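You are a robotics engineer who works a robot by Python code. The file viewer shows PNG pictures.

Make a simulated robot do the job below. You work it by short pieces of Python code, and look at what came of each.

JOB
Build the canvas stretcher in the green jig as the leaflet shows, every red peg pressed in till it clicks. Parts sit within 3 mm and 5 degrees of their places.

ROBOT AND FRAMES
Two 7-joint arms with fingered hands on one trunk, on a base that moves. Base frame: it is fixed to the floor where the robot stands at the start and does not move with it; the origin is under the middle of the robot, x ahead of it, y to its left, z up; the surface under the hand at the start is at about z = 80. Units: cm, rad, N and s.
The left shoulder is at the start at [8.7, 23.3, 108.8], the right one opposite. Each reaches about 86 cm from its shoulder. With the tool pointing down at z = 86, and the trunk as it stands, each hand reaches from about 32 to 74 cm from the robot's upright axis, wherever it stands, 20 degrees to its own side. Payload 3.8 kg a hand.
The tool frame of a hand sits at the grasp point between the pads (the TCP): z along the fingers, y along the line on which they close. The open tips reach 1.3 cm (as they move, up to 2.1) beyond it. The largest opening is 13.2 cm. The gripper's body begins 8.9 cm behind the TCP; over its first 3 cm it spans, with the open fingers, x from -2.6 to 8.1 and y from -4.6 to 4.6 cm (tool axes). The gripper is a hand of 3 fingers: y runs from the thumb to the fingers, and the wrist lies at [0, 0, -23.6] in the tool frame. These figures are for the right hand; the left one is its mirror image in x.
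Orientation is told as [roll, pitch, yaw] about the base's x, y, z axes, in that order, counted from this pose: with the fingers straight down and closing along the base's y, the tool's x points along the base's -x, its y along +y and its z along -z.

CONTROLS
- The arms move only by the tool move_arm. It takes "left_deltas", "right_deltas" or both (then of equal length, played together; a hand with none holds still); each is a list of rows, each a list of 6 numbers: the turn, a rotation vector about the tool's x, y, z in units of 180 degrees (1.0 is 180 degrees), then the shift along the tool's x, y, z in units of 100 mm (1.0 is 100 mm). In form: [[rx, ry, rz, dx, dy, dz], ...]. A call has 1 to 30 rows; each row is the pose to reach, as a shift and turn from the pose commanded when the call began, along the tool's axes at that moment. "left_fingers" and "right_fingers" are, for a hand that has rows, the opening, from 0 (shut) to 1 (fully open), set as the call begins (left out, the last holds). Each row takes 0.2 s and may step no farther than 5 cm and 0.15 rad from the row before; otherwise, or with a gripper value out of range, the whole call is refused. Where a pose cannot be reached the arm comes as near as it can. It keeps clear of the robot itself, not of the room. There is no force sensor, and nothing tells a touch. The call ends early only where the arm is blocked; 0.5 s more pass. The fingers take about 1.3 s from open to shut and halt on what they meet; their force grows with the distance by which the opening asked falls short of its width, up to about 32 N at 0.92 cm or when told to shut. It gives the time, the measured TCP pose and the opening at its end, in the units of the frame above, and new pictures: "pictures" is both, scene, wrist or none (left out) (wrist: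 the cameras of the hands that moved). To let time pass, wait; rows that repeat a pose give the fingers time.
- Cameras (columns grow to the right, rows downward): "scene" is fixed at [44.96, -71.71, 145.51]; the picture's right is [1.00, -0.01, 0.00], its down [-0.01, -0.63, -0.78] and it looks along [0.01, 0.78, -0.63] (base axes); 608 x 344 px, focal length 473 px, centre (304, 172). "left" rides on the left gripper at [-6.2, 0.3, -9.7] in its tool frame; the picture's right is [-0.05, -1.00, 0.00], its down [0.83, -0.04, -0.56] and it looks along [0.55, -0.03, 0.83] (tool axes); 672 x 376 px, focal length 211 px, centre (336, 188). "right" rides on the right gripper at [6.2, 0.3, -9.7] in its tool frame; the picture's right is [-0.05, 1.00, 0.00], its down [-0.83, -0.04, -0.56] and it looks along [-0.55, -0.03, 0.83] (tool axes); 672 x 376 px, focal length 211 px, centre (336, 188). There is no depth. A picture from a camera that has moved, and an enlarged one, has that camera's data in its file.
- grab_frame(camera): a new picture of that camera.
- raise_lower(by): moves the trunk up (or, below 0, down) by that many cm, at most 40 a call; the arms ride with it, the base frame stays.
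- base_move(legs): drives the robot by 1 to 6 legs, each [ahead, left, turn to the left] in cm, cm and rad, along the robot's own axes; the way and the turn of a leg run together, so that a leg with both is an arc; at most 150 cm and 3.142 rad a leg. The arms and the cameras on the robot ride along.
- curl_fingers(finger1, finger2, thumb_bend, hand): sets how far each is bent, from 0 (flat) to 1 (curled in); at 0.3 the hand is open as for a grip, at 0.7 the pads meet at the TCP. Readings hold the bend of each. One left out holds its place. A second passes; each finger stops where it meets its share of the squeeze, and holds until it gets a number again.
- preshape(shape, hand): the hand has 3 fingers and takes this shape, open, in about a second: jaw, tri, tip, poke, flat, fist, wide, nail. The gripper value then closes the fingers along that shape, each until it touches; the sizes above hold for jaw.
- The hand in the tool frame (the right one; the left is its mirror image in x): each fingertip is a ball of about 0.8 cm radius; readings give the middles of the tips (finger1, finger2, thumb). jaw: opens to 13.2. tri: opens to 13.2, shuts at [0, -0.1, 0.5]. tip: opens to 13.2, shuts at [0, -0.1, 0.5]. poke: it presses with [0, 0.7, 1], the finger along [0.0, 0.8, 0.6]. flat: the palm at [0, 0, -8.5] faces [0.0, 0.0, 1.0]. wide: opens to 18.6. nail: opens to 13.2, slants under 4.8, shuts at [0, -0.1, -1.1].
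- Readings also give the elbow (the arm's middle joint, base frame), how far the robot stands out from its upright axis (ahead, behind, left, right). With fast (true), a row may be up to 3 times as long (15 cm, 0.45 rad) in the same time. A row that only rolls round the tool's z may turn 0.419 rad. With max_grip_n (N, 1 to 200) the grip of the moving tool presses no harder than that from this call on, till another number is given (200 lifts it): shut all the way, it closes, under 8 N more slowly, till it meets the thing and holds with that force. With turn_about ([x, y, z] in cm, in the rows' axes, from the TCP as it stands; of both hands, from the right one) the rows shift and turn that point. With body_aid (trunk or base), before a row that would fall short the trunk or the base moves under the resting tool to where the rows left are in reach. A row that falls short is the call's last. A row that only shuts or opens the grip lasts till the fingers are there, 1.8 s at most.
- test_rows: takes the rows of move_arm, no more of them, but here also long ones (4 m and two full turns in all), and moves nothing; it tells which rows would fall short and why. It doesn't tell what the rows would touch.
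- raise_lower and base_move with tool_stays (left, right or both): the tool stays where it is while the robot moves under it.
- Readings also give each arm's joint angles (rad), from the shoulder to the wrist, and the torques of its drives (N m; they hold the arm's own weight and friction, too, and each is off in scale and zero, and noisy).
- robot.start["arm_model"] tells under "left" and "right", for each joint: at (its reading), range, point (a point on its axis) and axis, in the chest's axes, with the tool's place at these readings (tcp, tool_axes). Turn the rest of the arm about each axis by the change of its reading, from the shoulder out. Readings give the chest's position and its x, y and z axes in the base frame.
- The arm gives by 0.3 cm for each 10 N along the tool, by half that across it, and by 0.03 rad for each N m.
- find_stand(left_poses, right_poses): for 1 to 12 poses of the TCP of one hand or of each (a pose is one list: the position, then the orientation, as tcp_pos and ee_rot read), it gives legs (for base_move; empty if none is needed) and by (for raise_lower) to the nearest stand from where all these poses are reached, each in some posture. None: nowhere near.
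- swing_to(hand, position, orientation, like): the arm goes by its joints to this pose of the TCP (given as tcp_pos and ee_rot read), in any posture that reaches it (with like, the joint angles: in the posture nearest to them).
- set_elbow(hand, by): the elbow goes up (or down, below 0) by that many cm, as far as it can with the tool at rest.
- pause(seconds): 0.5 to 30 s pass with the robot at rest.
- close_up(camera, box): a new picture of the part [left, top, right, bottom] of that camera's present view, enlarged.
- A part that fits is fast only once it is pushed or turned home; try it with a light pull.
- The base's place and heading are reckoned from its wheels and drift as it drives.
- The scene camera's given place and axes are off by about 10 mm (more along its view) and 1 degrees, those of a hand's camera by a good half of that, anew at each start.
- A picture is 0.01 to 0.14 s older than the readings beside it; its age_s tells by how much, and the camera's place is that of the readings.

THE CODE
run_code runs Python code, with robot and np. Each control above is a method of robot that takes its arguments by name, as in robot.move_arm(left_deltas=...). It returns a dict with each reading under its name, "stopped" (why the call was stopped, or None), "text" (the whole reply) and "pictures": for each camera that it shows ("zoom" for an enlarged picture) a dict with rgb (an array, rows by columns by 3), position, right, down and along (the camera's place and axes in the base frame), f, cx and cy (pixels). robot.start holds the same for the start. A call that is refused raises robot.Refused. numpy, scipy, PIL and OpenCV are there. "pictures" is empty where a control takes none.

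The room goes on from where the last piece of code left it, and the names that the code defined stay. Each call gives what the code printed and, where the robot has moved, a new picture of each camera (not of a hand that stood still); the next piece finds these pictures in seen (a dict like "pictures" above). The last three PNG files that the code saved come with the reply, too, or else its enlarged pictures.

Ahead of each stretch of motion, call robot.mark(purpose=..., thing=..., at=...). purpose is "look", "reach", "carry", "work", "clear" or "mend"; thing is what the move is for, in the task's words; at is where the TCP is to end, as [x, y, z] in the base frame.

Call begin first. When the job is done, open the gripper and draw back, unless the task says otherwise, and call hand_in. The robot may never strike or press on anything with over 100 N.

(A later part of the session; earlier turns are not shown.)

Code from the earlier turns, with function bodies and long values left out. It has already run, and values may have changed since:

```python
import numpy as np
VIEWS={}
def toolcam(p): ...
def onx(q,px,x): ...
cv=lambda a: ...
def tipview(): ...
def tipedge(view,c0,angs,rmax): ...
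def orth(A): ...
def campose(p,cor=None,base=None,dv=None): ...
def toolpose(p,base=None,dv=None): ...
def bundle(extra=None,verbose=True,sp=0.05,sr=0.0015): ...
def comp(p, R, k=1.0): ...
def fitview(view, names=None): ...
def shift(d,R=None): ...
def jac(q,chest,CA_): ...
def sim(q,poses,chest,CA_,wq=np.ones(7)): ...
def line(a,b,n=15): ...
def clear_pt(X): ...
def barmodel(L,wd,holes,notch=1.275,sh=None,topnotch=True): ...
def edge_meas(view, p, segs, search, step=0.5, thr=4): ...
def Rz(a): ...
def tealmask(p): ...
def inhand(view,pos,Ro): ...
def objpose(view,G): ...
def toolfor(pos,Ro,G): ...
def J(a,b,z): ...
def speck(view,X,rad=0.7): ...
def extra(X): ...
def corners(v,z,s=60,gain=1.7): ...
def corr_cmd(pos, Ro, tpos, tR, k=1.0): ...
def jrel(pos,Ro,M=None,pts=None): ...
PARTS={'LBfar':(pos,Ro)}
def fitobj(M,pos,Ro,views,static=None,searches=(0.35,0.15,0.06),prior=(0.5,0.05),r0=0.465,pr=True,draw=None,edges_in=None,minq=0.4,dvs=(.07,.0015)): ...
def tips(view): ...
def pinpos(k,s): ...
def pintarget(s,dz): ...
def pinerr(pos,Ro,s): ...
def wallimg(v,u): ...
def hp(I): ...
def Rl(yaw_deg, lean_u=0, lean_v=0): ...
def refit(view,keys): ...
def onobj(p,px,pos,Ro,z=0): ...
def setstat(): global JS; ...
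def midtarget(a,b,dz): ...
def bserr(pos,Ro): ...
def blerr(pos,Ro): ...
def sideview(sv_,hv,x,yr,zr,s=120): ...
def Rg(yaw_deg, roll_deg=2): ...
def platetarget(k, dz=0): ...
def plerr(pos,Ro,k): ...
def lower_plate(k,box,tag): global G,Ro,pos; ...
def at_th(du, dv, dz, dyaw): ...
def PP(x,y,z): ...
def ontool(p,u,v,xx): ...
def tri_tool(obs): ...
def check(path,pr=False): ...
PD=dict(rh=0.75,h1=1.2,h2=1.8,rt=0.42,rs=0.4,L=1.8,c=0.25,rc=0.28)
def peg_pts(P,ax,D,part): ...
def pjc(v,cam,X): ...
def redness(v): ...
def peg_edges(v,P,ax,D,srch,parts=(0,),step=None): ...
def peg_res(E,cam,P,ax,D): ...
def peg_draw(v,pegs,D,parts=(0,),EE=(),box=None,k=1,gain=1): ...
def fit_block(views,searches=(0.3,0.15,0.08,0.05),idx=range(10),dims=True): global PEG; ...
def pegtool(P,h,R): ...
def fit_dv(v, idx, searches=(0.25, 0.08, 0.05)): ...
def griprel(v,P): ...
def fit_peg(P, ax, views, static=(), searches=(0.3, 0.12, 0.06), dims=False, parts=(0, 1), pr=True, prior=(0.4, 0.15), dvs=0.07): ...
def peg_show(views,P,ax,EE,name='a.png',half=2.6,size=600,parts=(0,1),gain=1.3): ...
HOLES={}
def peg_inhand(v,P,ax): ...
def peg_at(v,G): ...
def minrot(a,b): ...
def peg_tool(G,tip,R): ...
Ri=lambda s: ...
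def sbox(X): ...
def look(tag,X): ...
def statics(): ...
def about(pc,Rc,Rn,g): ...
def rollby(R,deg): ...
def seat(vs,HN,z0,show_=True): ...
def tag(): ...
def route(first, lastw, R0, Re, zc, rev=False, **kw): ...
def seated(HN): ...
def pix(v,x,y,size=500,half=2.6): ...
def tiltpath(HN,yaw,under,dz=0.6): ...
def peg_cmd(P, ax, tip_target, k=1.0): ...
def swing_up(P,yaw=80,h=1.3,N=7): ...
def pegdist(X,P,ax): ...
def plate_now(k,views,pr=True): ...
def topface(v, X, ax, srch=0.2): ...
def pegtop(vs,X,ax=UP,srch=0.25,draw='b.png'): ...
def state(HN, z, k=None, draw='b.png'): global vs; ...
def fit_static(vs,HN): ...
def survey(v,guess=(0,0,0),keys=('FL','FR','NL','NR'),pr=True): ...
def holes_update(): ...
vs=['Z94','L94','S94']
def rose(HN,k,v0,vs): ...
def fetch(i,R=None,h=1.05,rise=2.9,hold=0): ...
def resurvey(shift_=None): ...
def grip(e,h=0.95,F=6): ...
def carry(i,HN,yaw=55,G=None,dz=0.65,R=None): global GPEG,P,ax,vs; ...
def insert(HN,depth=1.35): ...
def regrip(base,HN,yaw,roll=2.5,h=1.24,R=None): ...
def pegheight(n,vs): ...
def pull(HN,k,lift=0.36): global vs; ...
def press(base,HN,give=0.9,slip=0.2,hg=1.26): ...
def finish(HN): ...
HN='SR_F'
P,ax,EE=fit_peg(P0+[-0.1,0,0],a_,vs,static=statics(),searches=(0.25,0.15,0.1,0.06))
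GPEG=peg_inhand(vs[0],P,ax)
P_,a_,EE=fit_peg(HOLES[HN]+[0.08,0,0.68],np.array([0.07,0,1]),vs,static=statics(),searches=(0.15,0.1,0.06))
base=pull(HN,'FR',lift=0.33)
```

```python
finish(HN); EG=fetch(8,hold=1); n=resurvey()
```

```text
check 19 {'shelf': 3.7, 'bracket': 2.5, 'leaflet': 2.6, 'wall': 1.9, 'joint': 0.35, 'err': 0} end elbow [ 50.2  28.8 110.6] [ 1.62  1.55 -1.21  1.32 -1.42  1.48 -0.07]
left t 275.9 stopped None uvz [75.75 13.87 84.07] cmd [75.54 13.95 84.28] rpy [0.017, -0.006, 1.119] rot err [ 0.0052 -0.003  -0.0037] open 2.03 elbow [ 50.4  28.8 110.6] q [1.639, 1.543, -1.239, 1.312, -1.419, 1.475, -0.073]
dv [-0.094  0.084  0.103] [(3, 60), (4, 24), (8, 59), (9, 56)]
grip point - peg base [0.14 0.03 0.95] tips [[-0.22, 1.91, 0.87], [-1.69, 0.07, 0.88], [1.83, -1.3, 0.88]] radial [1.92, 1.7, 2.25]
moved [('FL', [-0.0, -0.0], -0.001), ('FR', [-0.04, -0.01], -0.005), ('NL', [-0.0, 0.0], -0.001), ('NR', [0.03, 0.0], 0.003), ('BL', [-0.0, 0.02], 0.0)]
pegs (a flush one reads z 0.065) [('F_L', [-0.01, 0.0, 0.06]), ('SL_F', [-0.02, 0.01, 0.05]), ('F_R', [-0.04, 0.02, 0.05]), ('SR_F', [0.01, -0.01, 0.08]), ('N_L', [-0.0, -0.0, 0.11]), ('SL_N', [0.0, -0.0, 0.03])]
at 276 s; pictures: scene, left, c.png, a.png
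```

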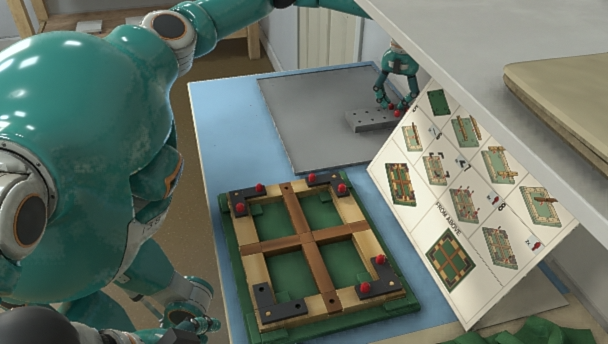

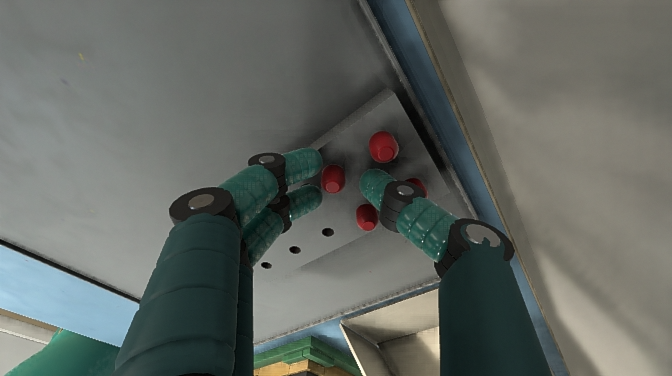

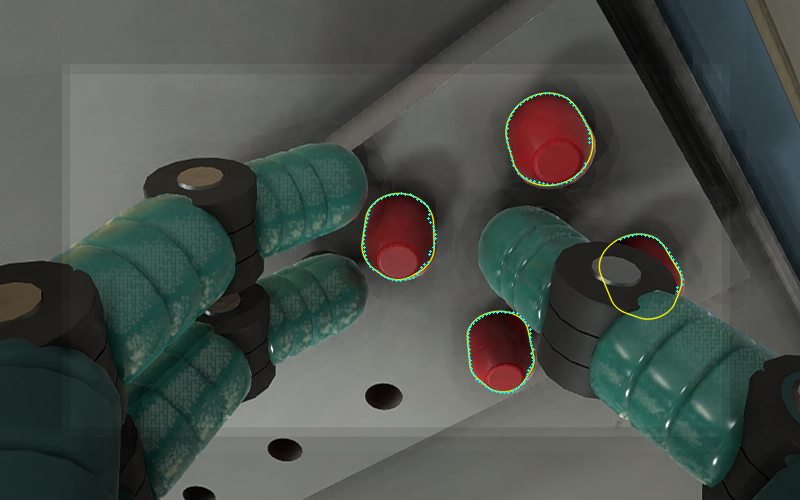

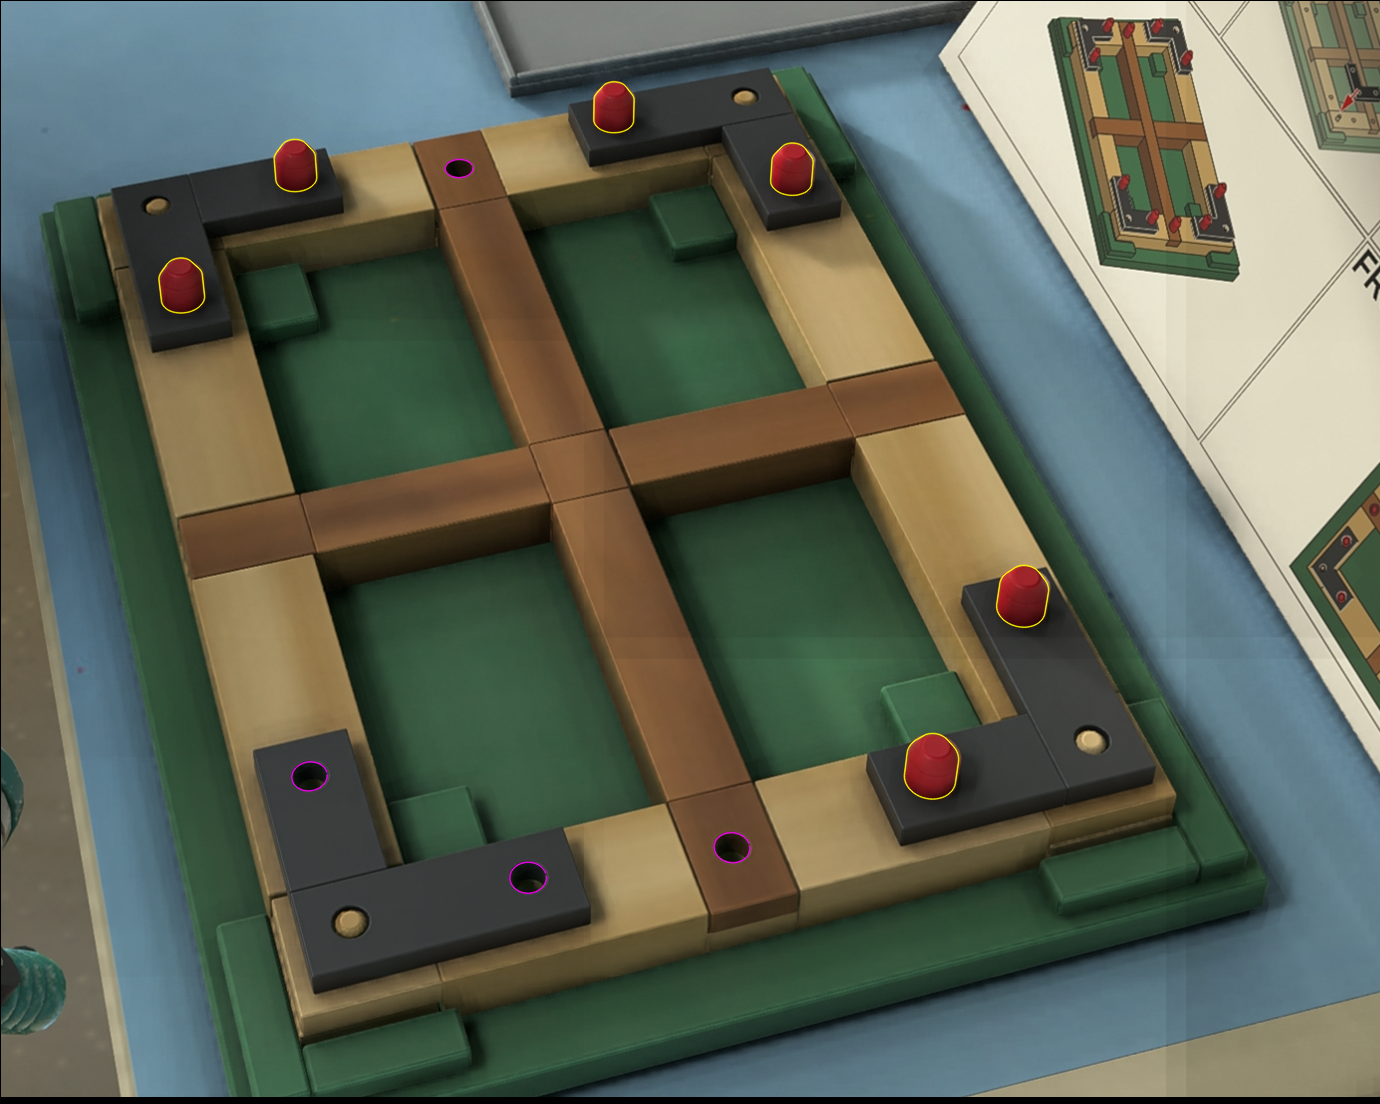

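```python
def refit(G):
    global P,ax,GPEG
    best=None; dv0=VIEWS[vs[0]]['dv'].copy()
    for gy,gx in((0.05,0),(-0.05,0),(-0.13,0),(0.13,0),(0,0.08),(0,-0.08)):
        a=np.array([gx,gy,-1.0]); a/=np.linalg.norm(a)
        for w in vs[:2]: VIEWS[w]['dv']=dv0.copy()
        p_,a_,EE=fit_peg(*peg_at(vs[0],(G[0],a)),vs,static=statics(),searches=(0.25,0.12,0.06),pr=False)
        cam={v:campose(VIEWS[v]) for v in vs}; r=np.concatenate([peg_res(e,cam[e[0]],p_,a_,PD)/e[3] for e in EE]); sc=np.sum(np.exp(-(r/0.025)**2))
        print((gy,gx),round(sc,1),len(r),(p_-PD['L']*a_-HOLES[HN]).round(2),np.degrees(a_[:2]).round(1))
        if best is None or sc>best[0]: best=(sc,p_,a_,EE,VIEWS[vs[0]]['dv'].copy())
    _,P,ax,EE,dv=best
    for w in vs[:2]: VIEWS[w]['dv']=dv.copy()
    peg_show([vs[0],vs[2]],P,ax,EE,size=500); GPEG=peg_inhand(vs[0],P,ax); print(np.round(GPEG,3).tolist(),'tip - hole',(P-PD['L']*ax-HOLES[HN]).round(3))
G0=(np.array([-0.03,0.27,1.39]),np.array([-0.02,-0.02,-0.9996]))
grip(EG); HN='N_R'; carry(8,HN,64,R=Rg(64,1.5)); refit(G0)
```

```text
left t 276.9 stopped None uvz [75.65 13.79 84.12] cmd [75.42 13.93 84.28] rpy [0.017, -0.004, 1.119] rot err [ 0.0034 -0.0021 -0.0037] open 0.34 elbow [ 50.4  28.8 110.6] q [1.639, 1.545, -1.239, 1.319, -1.419, 1.475, -0.068]
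[[-1.21, 1.11, 0.61], [1.17, 1.14, 0.44], [0.03, -1.07, 0.55]]
check 20 {'shelf': 3.2, 'bracket': 2.1, 'leaflet': 2.6, 'wall': 2.0, 'joint': 0.33, 'err': 0} end elbow [ 48.5  -9.4 111.4] [ 2.15  0.35 -1.3   1.69 -1.49  1.59  1.82]
left t 281.4 stopped None uvz [ 32.04 -33.69  87.6 ] cmd [ 32.07 -33.72  87.84] rpy [-0.018, -0.023, 1.364] rot err [ 0.0033  0.0014 -0.0034] open 0.35 elbow [ 48.2  -9.1 111. ] q [2.14, 0.344, -1.306, 1.688, -1.491, 1.587, 1.812]
[[-1.23, 1.03, 0.46], [1.17, 1.14, 0.44], [-0.01, -0.97, 0.38]]
  dv [ 0.05  0.04 -0.1 ] 2 1  peg base [ 31.871 -33.496  86.259] tip [ 31.96  -33.478  84.709] tilt deg [-3.3 -0.6] sd [0.008 0.009 0.015 0.006 0.009] dv [ 0.03  0.07 -0.04] []
   [('Z134', 0, 22, 0.009), ('Z134', 1, 10, 0.009), ('L134', 0, 26, 0.012), ('L134', 1, 10, 0.006), ('S134', 0, 23, 0.033), ('S134', 1, 46, 0.017)] static [0.4 0.1]
[[-0.003, 0.275, 1.298], [0.012, 0.029, -1.0]] tip - hole [0.083 0.085 0.469]
(0.05, 0) 75.7 135 [0.08 0.09 0.47] [-3.3 -0.6]
(-0.05, 0) 77.2 138 [0.08 0.08 0.48] [-3.1 -0.4]
(-0.13, 0) 78.2 139 [0.08 0.08 0.48] [-3.1 -0.4]
(0.13, 0) 77.0 138 [0.08 0.08 0.48] [-3.2 -0.4]
(0, 0.08) 75.7 136 [0.08 0.09 0.48] [-3.3 -0.6]
(0, -0.08) 77.1 138 [0.08 0.08 0.48] [-3.1 -0.3]
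[[-0.009, 0.274, 1.281], [0.007, 0.028, -1.0]] tip - hole [0.084 0.081 0.482]
at 281 s; pictures: scene, left, a.png
```

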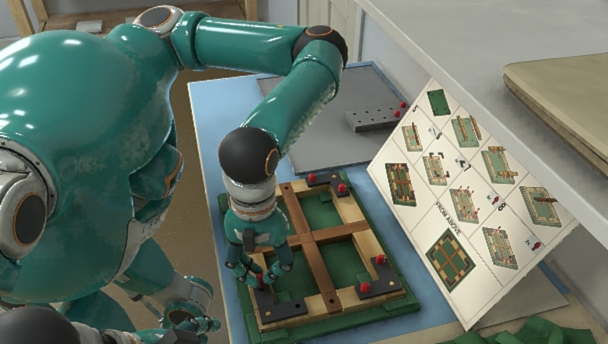

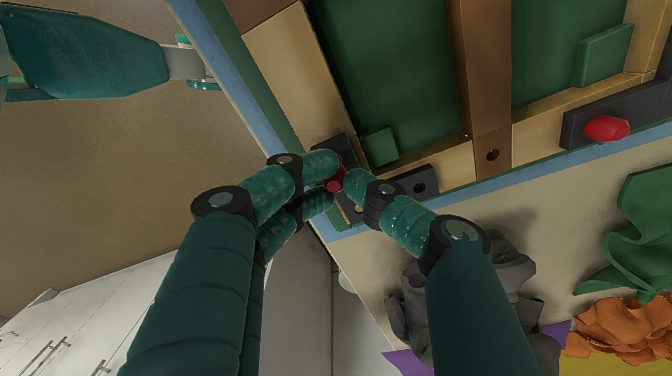

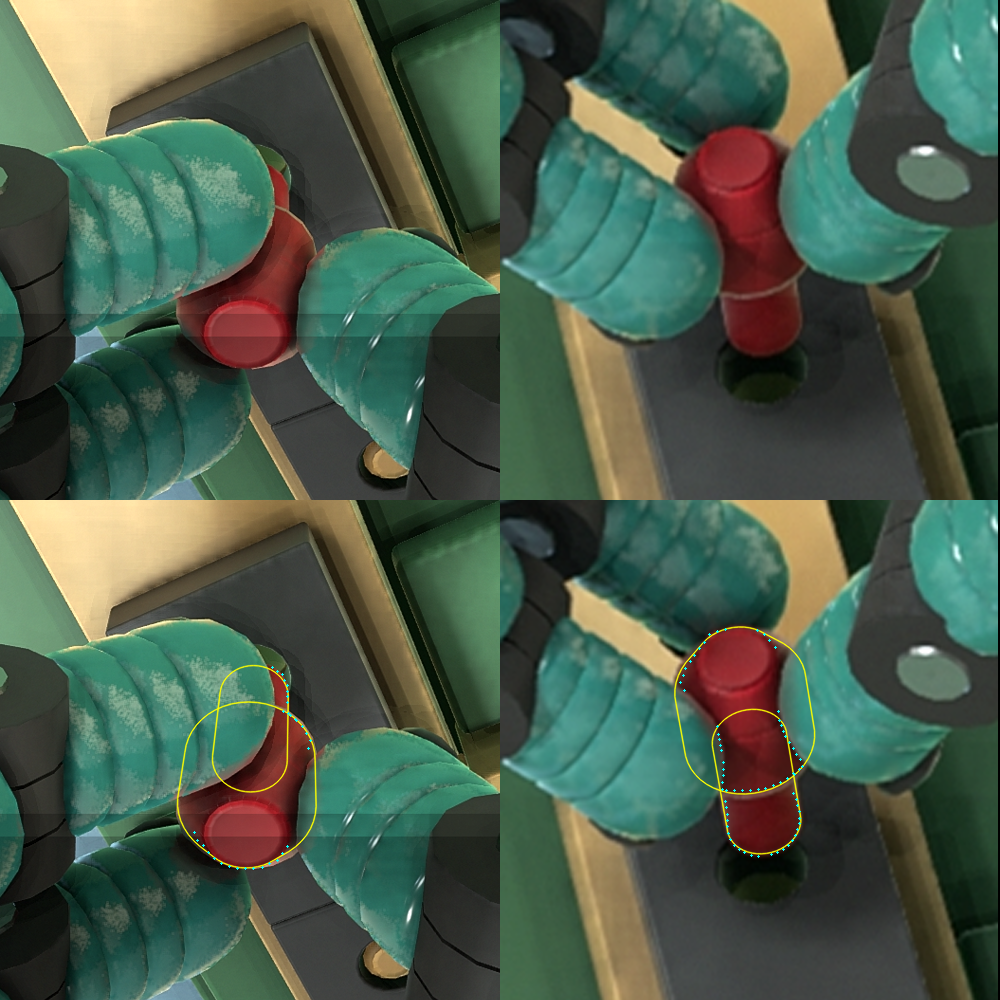

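```python
base=insert(HN)
```

```text
left t 282.9 stopped None uvz [ 32.28 -33.82  85.93] cmd [ 32.09 -33.79  86.  ] rpy [0.021, 0.001, 1.368] rot err [0.0041 0.0037 0.0008] open 0.32 elbow [ 48.7  -8.7 109.9] q [2.098, 0.353, -1.311, 1.677, -1.501, 1.555, 1.787]
[[-1.2, 0.87, 0.47], [1.21, 0.99, 0.41], [-0.02, -0.91, 0.4]]
  dv [-0.03  0.01  0.14] 2 1  proud [ 0.052 -0.1    0.667] px 2.8 give 0.07 tips over the seat [1.37, 1.44, 1.41] grip point [ 0.09 -0.1   1.41]
at 283 s; pictures: scene, left, b.png
```

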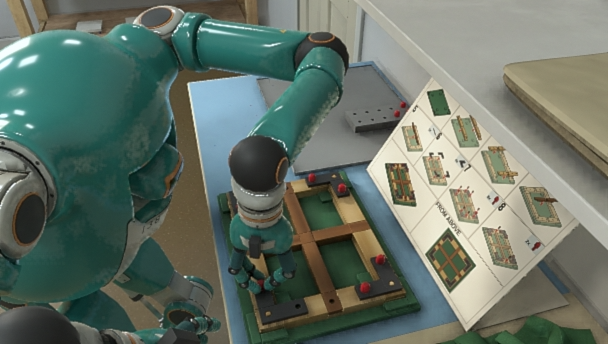

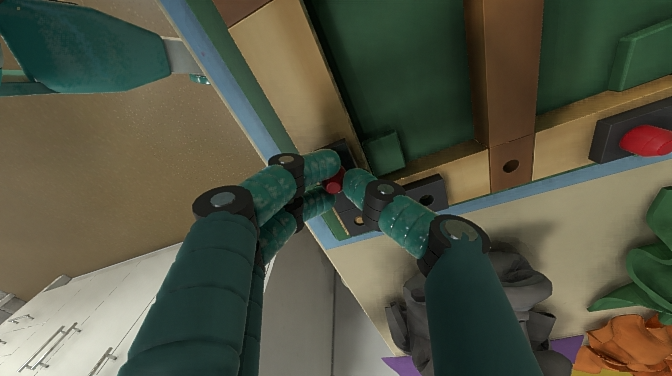

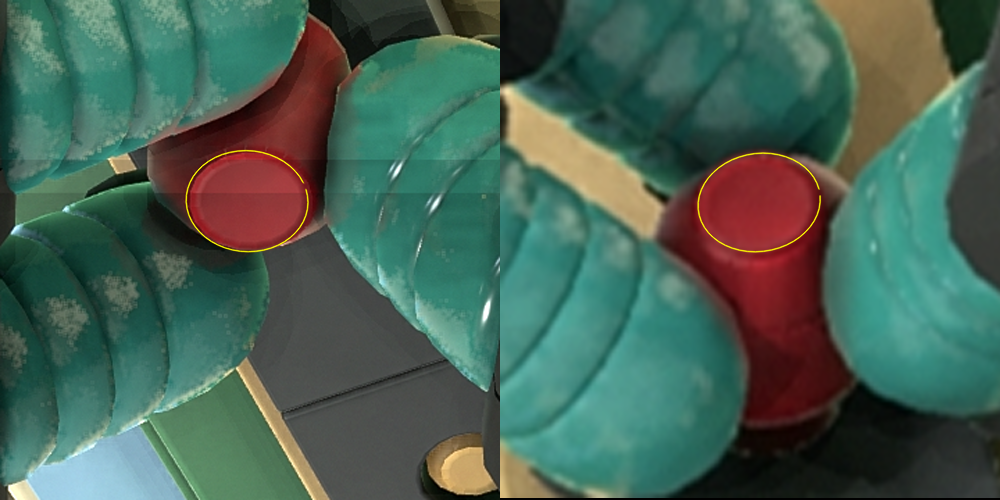

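```python
base=regrip(base,HN,64,h=1.3)
```

```text
left t 284.0 stopped None uvz [ 32.21 -33.77  86.62] cmd [ 32.08 -33.6   86.74] rpy [0.044, -0.005, 1.369] rot err [ 0.005  -0.0006  0.002 ] open 1.39 elbow [ 49.   -8.5 110. ] q [2.098, 0.354, -1.299, 1.665, -1.473, 1.567, 1.773]
  dv [-0.04  0.1  -0.15] 1 1  proud [0.065 0.018 0.648] px 3.4 give -0.27 tips over the seat [1.77, 1.87, 1.77] grip point [0.03 0.04 1.82]
at 284 s; pictures: scene, left, b.png
```

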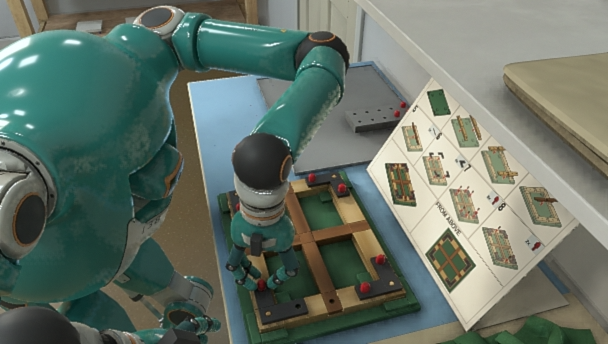

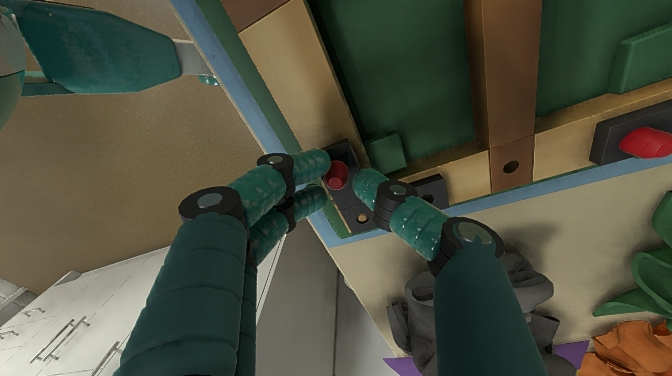

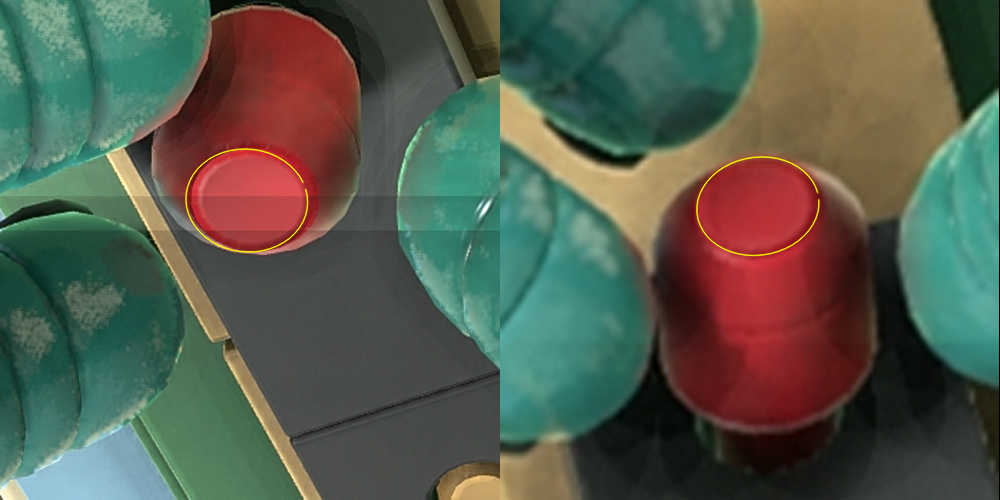

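```python
base=press(base,HN,give=1.0); pegheight(HN,vs)
```

```text
left t 286.3 stopped None uvz [ 32.24 -33.71  85.85] cmd [ 32.08 -33.6   84.71] rpy [0.042, -0.001, 1.368] rot err [ 0.0006 -0.0018  0.001 ] open 0.3 elbow [ 49.   -8.5 109.5] q [2.086, 0.351, -1.309, 1.665, -1.489, 1.555, 1.772]
[[-1.18, 0.59, 0.45], [1.25, 0.72, 0.43], [-0.08, -0.81, 0.32]] [ 6.5  0.6 -0.6 -1.  -0.2 -0.8 -0. ]
  dv [-0.02  0.03 -0.06] 1 1  proud [0.049 0.037 0.034] px 1.8 give 1.08 tips over the seat [1.13, 1.15, 1.2] grip point [0.07 0.04 1.14]
N_R base - hole [0.059 0.038 0.025] [ 0.3 -0.1] [('L137', 13), ('S137', 17)]
at 286 s; pictures: scene, left, b.png
```

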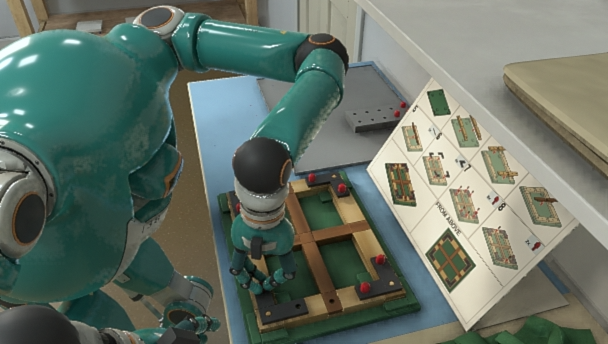

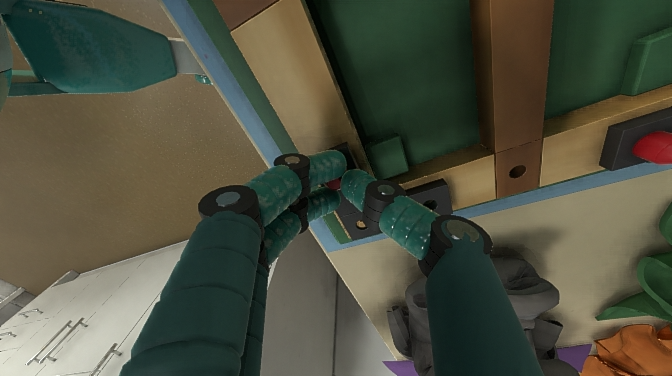

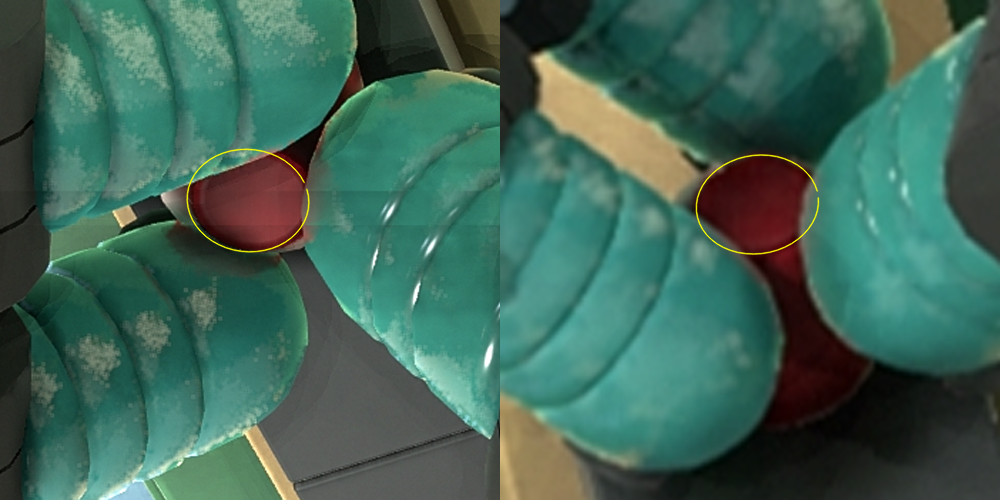

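```python
base=pull(HN,'NR',lift=0.2); pegheight(HN,vs)
```

```text
left t 287.1 stopped None uvz [ 32.25 -33.76  85.95] cmd [ 32.08 -33.6   85.99] rpy [0.044, -0.003, 1.368] rot err [ 0.003  -0.0002  0.001 ] open 0.16 elbow [ 48.7  -9.  109.6] q [2.091, 0.353, -1.307, 1.667, -1.484, 1.56, 1.775]
[[-1.18, 0.59, 0.45], [1.21, 0.77, 0.49], [-0.08, -0.81, 0.32]]
  dv [-0.04  0.1  -0.01] 1 1  proud [0.055 0.049 0.032] px 3.0 give -0.05 tips over the seat [1.28, 1.24, 1.35] grip point [0.07 0.05 1.29]
the part under the peg rose by 0.007 [-0.027 -0.02 ]
N_R base - hole [0.04  0.048 0.019] [0.6 0.7] [('L138', 13), ('S138', 22)]
at 287 s; pictures: scene, b.png, a.png
```

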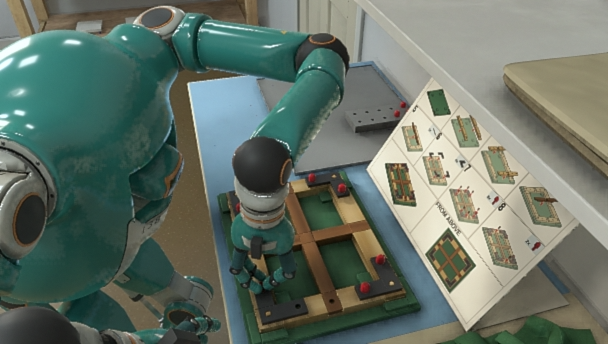

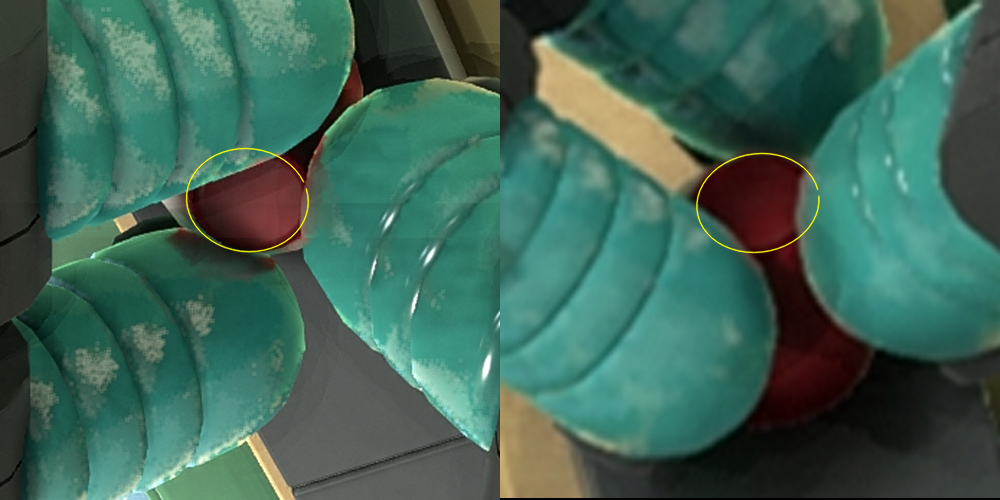

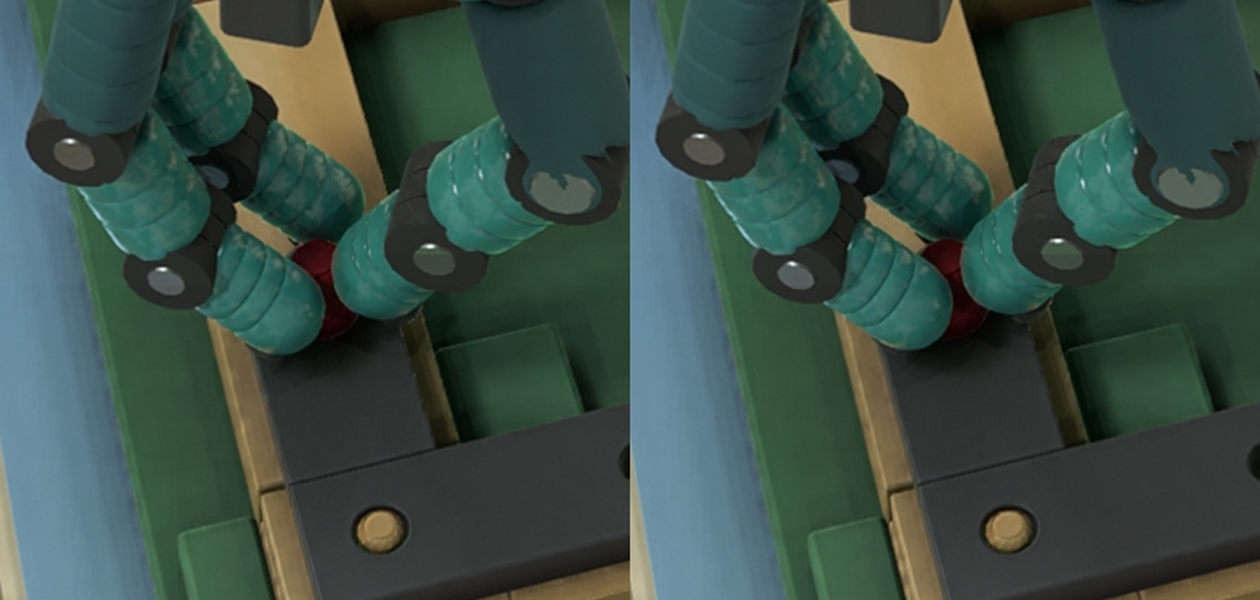

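```python
finish(HN); EG=fetch(3,hold=1); n=resurvey()
```

```text
check 19 {'shelf': 3.7, 'bracket': 4.4, 'leaflet': 2.8, 'wall': 1.9, 'joint': 0.33, 'err': 0} end elbow [ 51.3  27.1 110. ] [ 1.65  1.48 -1.2   1.32 -1.45  1.51  0.01]
left t 292.2 stopped None uvz [75.84 10.46 84.16] cmd [75.54 10.36 84.28] rpy [0.017, -0.003, 1.125] rot err [ 0.0025 -0.0017  0.0023] open 2.02 elbow [ 51.4  26.7 109.7] q [1.627, 1.468, -1.185, 1.311, -1.463, 1.506, 0.005]
dv [-0.125 -0.026  0.108] [(3, 56), (4, 60), (9, 60)]
grip point - peg base [0.17 0.11 1.04] tips [[-0.26, 1.96, 1.03], [-1.7, 0.17, 1.0], [1.89, -1.27, 1.06]] radial [1.98, 1.71, 2.28]
moved [('FL', [0.0, 0.0], -0.001), ('FR', [0.14, 0.02], 0.008), ('NL', [0.0, -0.0], 0.001), ('NR', [-0.0, -0.02], 0.001), ('BL', [-0.0, -0.0], 0.0)]
pegs (a flush one reads z 0.065) [('F_L', [-0.01, 0.0, 0.07]), ('SL_F', [-0.02, 0.01, 0.04]), ('F_R', [-0.09, 0.05, -0.03]), ('SR_F', [-0.09, 0.04, 0.02]), ('N_L', [-0.01, -0.0, 0.11]), ('SL_N', [0.0, -0.0, 0.03]), ('N_R', [0.02, -0.0, 0.15])]
at 292 s; pictures: scene, left, c.png, a.png
```

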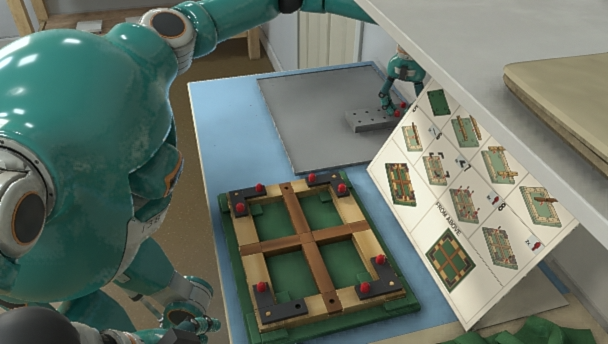

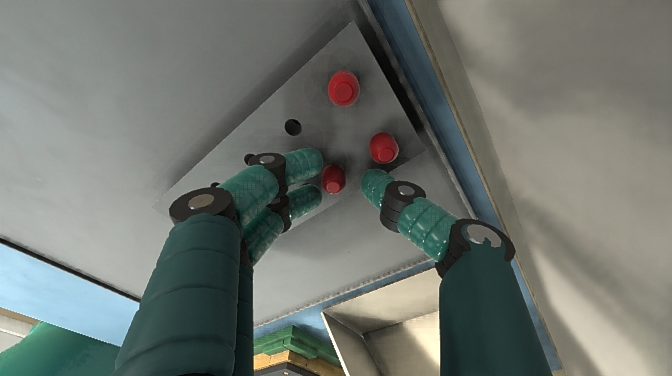

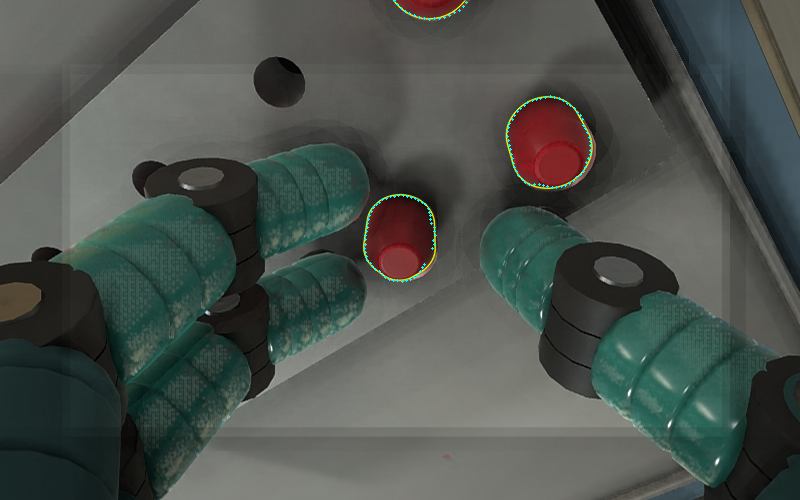

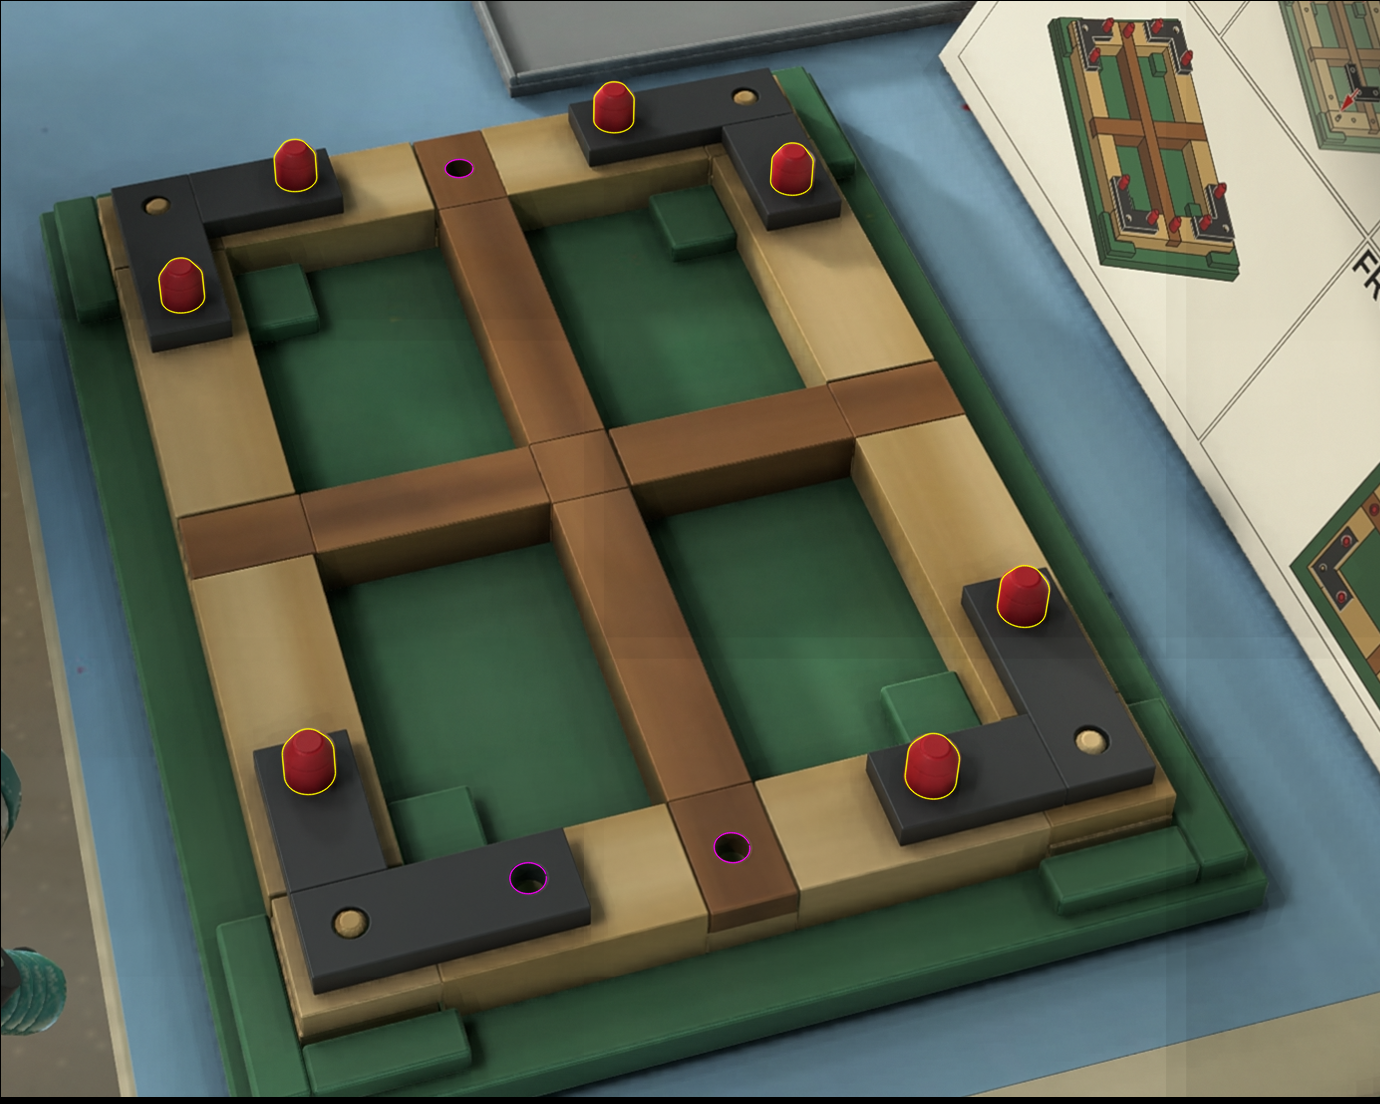

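```python
pp,RR=PARTS['PFR']; PARTS['PFR']=(pp-[0.14,0.02,0],Rz(-0.008)@RR); holes_update()
grip(EG); HN='SR_N'; carry(3,HN,58,R=Rg(58,1.5)); refit(G0)
```

```text
left t 293.3 stopped None uvz [75.48 10.32 84.13] cmd [75.4  10.28 84.19] rpy [0.015, -0.003, 1.126] rot err [ 0.0016 -0.0035  0.0033] open 0.31 elbow [ 51.3  27.  110. ] q [1.623, 1.471, -1.183, 1.321, -1.463, 1.503, 0.014]
[[-1.23, 1.09, 0.57], [1.23, 1.03, 0.61], [0.08, -1.19, 0.46]]
check 20 {'shelf': 3.6, 'bracket': 3.6, 'leaflet': 2.5, 'wall': 2.1, 'joint': 0.35, 'err': 0} end elbow [ 47.4 -10.8 110.3] [ 2.13  0.28 -1.28  1.41 -1.53  1.62  1.49]
left t 297.8 stopped None uvz [ 36.96 -38.42  87.64] cmd [ 36.84 -38.36  87.84] rpy [-0.02, -0.018, 1.264] rot err [-0.0019  0.0006  0.0012] open 0.4 elbow [ 47.1 -10.9 110.4] q [2.136, 0.284, -1.292, 1.41, -1.529, 1.609, 1.492]
[[-1.26, 1.12, 0.48], [1.22, 0.91, 0.43], [0.07, -0.95, 0.46]]
  dv [-0.13  0.02 -0.04] 1 2  peg base [ 36.716 -38.199  86.261] tip [ 36.825 -38.225  84.713] tilt deg [-4.   0.9] sd [0.008 0.01  0.015 0.005 0.006] dv [-0.1   0.04 -0.04] []
   [('Z141', 0, 25, 0.006), ('Z141', 1, 12, 0.002), ('L141', 0, 25, 0.007), ('L141', 1, 13, 0.003), ('S141', 0, 21, 0.039), ('S141', 1, 39, 0.006)] static [0.3]
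[[-0.02, 0.245, 1.33], [0.005, 0.048, -0.999]] tip - hole [ 0.16  -0.04   0.473]
(0.05, 0) 93.8 138 [ 0.16 -0.04  0.47] [-4.   0.9]
(-0.05, 0) 93.2 137 [ 0.16 -0.04  0.47] [-4.   0.9]
(-0.13, 0) 92.8 139 [ 0.16 -0.04  0.47] [-4.   0.9]
(0.13, 0) 93.0 137 [ 0.16 -0.04  0.47] [-4.1  1. ]
(0, 0.08) 92.4 137 [ 0.16 -0.04  0.47] [-4.  1.]
(0, -0.08) 93.9 137 [ 0.16 -0.04  0.47] [-4.   0.9]
[[-0.021, 0.245, 1.329], [0.005, 0.048, -0.999]] tip - hole [ 0.16  -0.04   0.471]
at 298 s; pictures: scene, left, a.png
```

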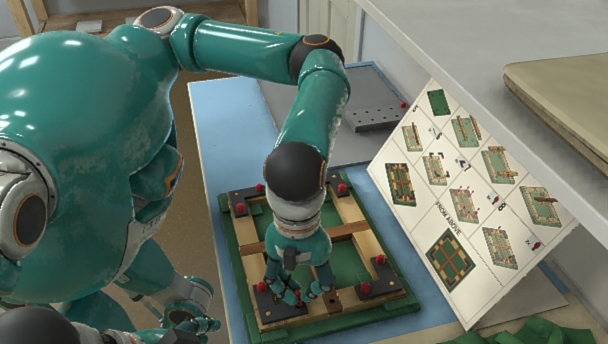

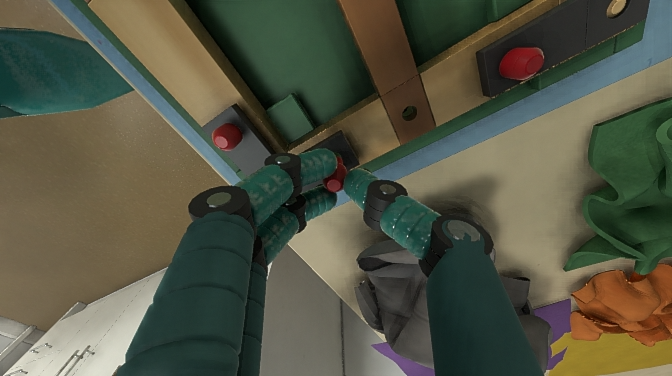

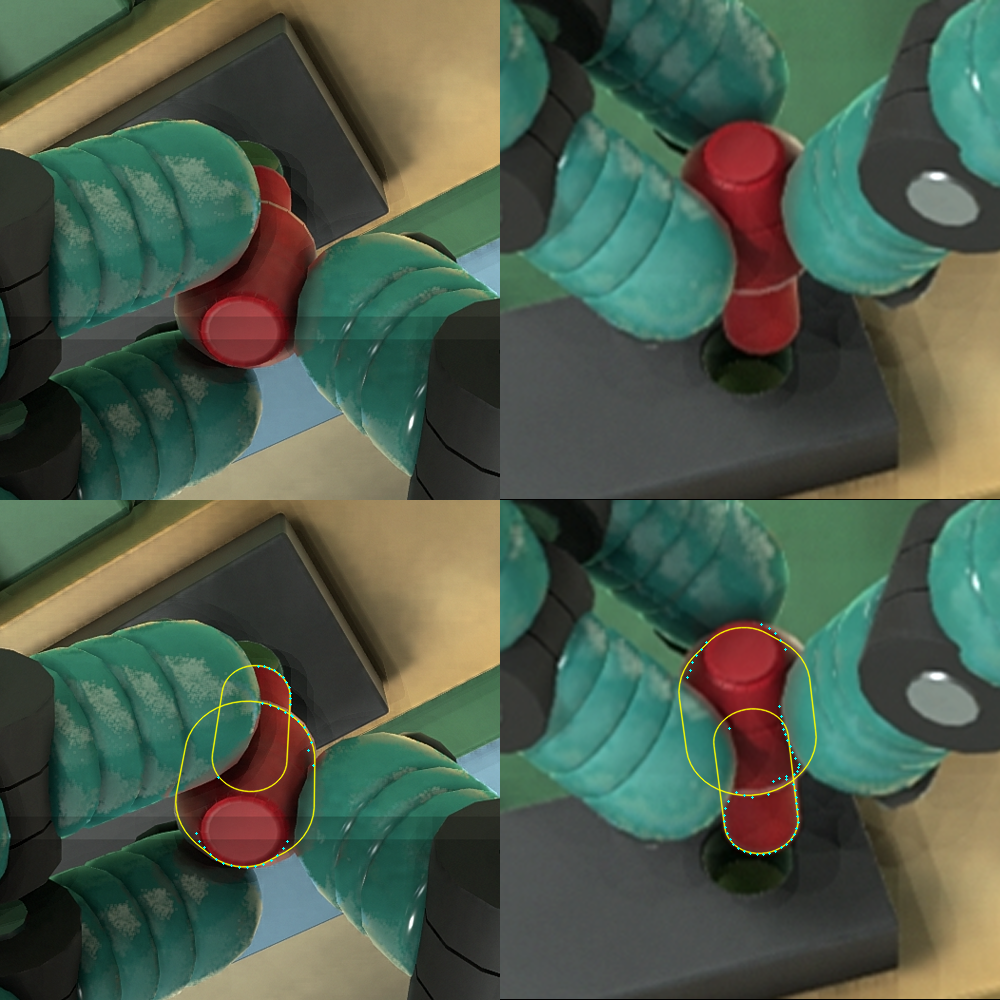

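```python
base=insert(HN)
```

```text
left t 299.2 stopped None uvz [ 36.87 -38.43  86.02] cmd [ 36.82 -38.36  86.01] rpy [0.034, -0.001, 1.266] rot err [-0.0002 -0.      0.0038] open 0.36 elbow [ 47.3 -10.8 108.9] q [2.096, 0.276, -1.292, 1.368, -1.511, 1.595, 1.45]
[[-1.18, 1.0, 0.41], [1.22, 0.91, 0.43], [-0.05, -0.89, 0.36]]
  dv [ 0.02 -0.02  0.07] 1 2  proud [-0.026 -0.037  0.67 ] px 1.0 give 0.08 tips over the seat [1.47, 1.45, 1.46] grip point [-0.05 -0.09  1.44]
at 299 s; pictures: scene, left, b.png
```

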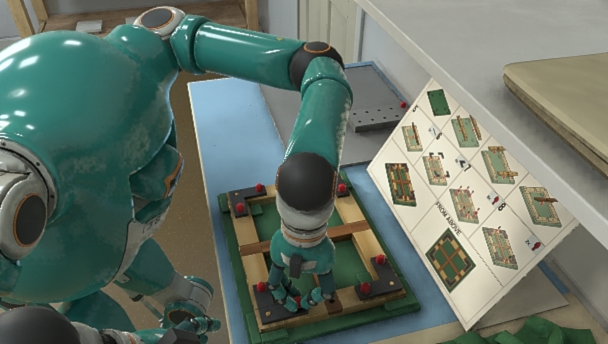

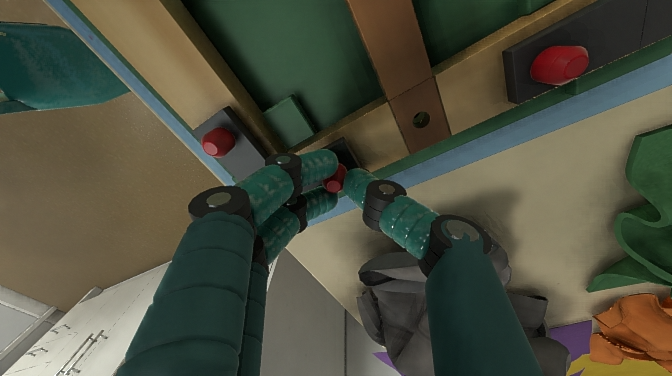

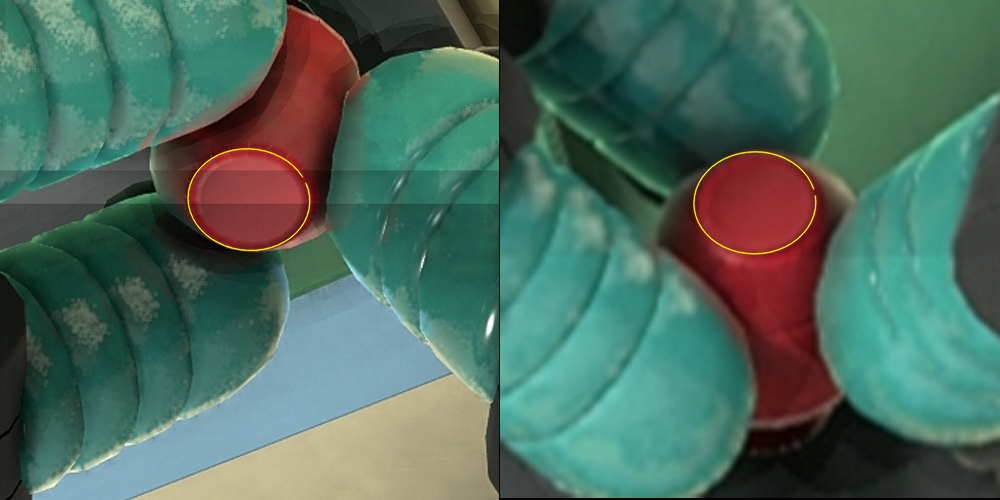

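```python
base=regrip(base,HN,58,h=1.27)
```

```text
left t 300.3 stopped None uvz [ 36.8  -38.37  86.56] cmd [ 36.86 -38.25  86.72] rpy [0.044, 0.002, 1.264] rot err [-0.0018  0.001   0.0017] open 1.29 elbow [ 47.6 -10.8 109.1] q [2.1, 0.283, -1.285, 1.374, -1.501, 1.6, 1.449]
  dv [ 0.05  0.14 -0.05] 1 2  proud [-0.032  0.066  0.65 ] px 1.8 give -0.21 tips over the seat [1.95, 1.81, 1.83] grip point [-0.05  0.11  1.86]
at 300 s; pictures: scene, left, b.png
```

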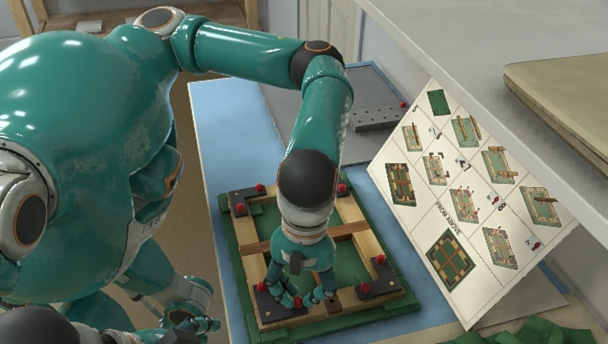

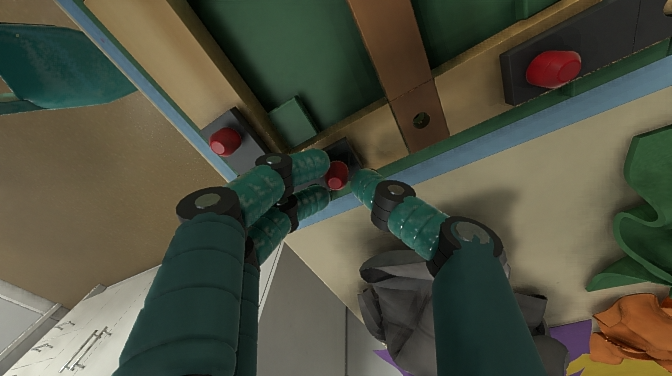

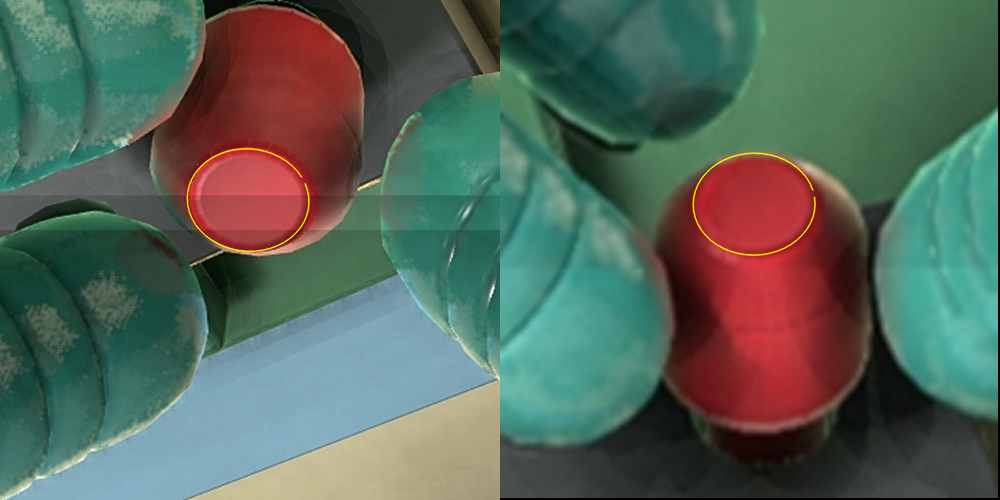

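```python
base=press(base,HN,give=0.95,hg=1.2); pegheight(HN,vs)
```

```text
left t 302.2 stopped None uvz [ 36.93 -38.45  85.51] cmd [ 36.86 -38.25  84.7 ] rpy [0.037, 0.006, 1.265] rot err [-0.0077 -0.0045  0.0027] open 0.39 elbow [ 47.4 -10.6 108.7] q [2.084, 0.281, -1.295, 1.372, -1.518, 1.583, 1.447]
[[-1.13, 0.85, 0.36], [1.25, 0.88, 0.5], [0.01, -0.85, 0.34]] [ 6.8  0.8  0.   0.5  0.5 -0.2  0. ]
  dv [0.04 0.12 0.07] 1 2  proud [0.001 0.039 0.06 ] px 0.8 give 0.88 tips over the seat [1.01, 0.88, 0.97] grip point [0.07 0.   0.93]
SR_N base - hole [0.023 0.025 0.049] [-0.4 -0.7] [('L144', 20), ('S144', 16)]
at 302 s; pictures: scene, left, b.png
```

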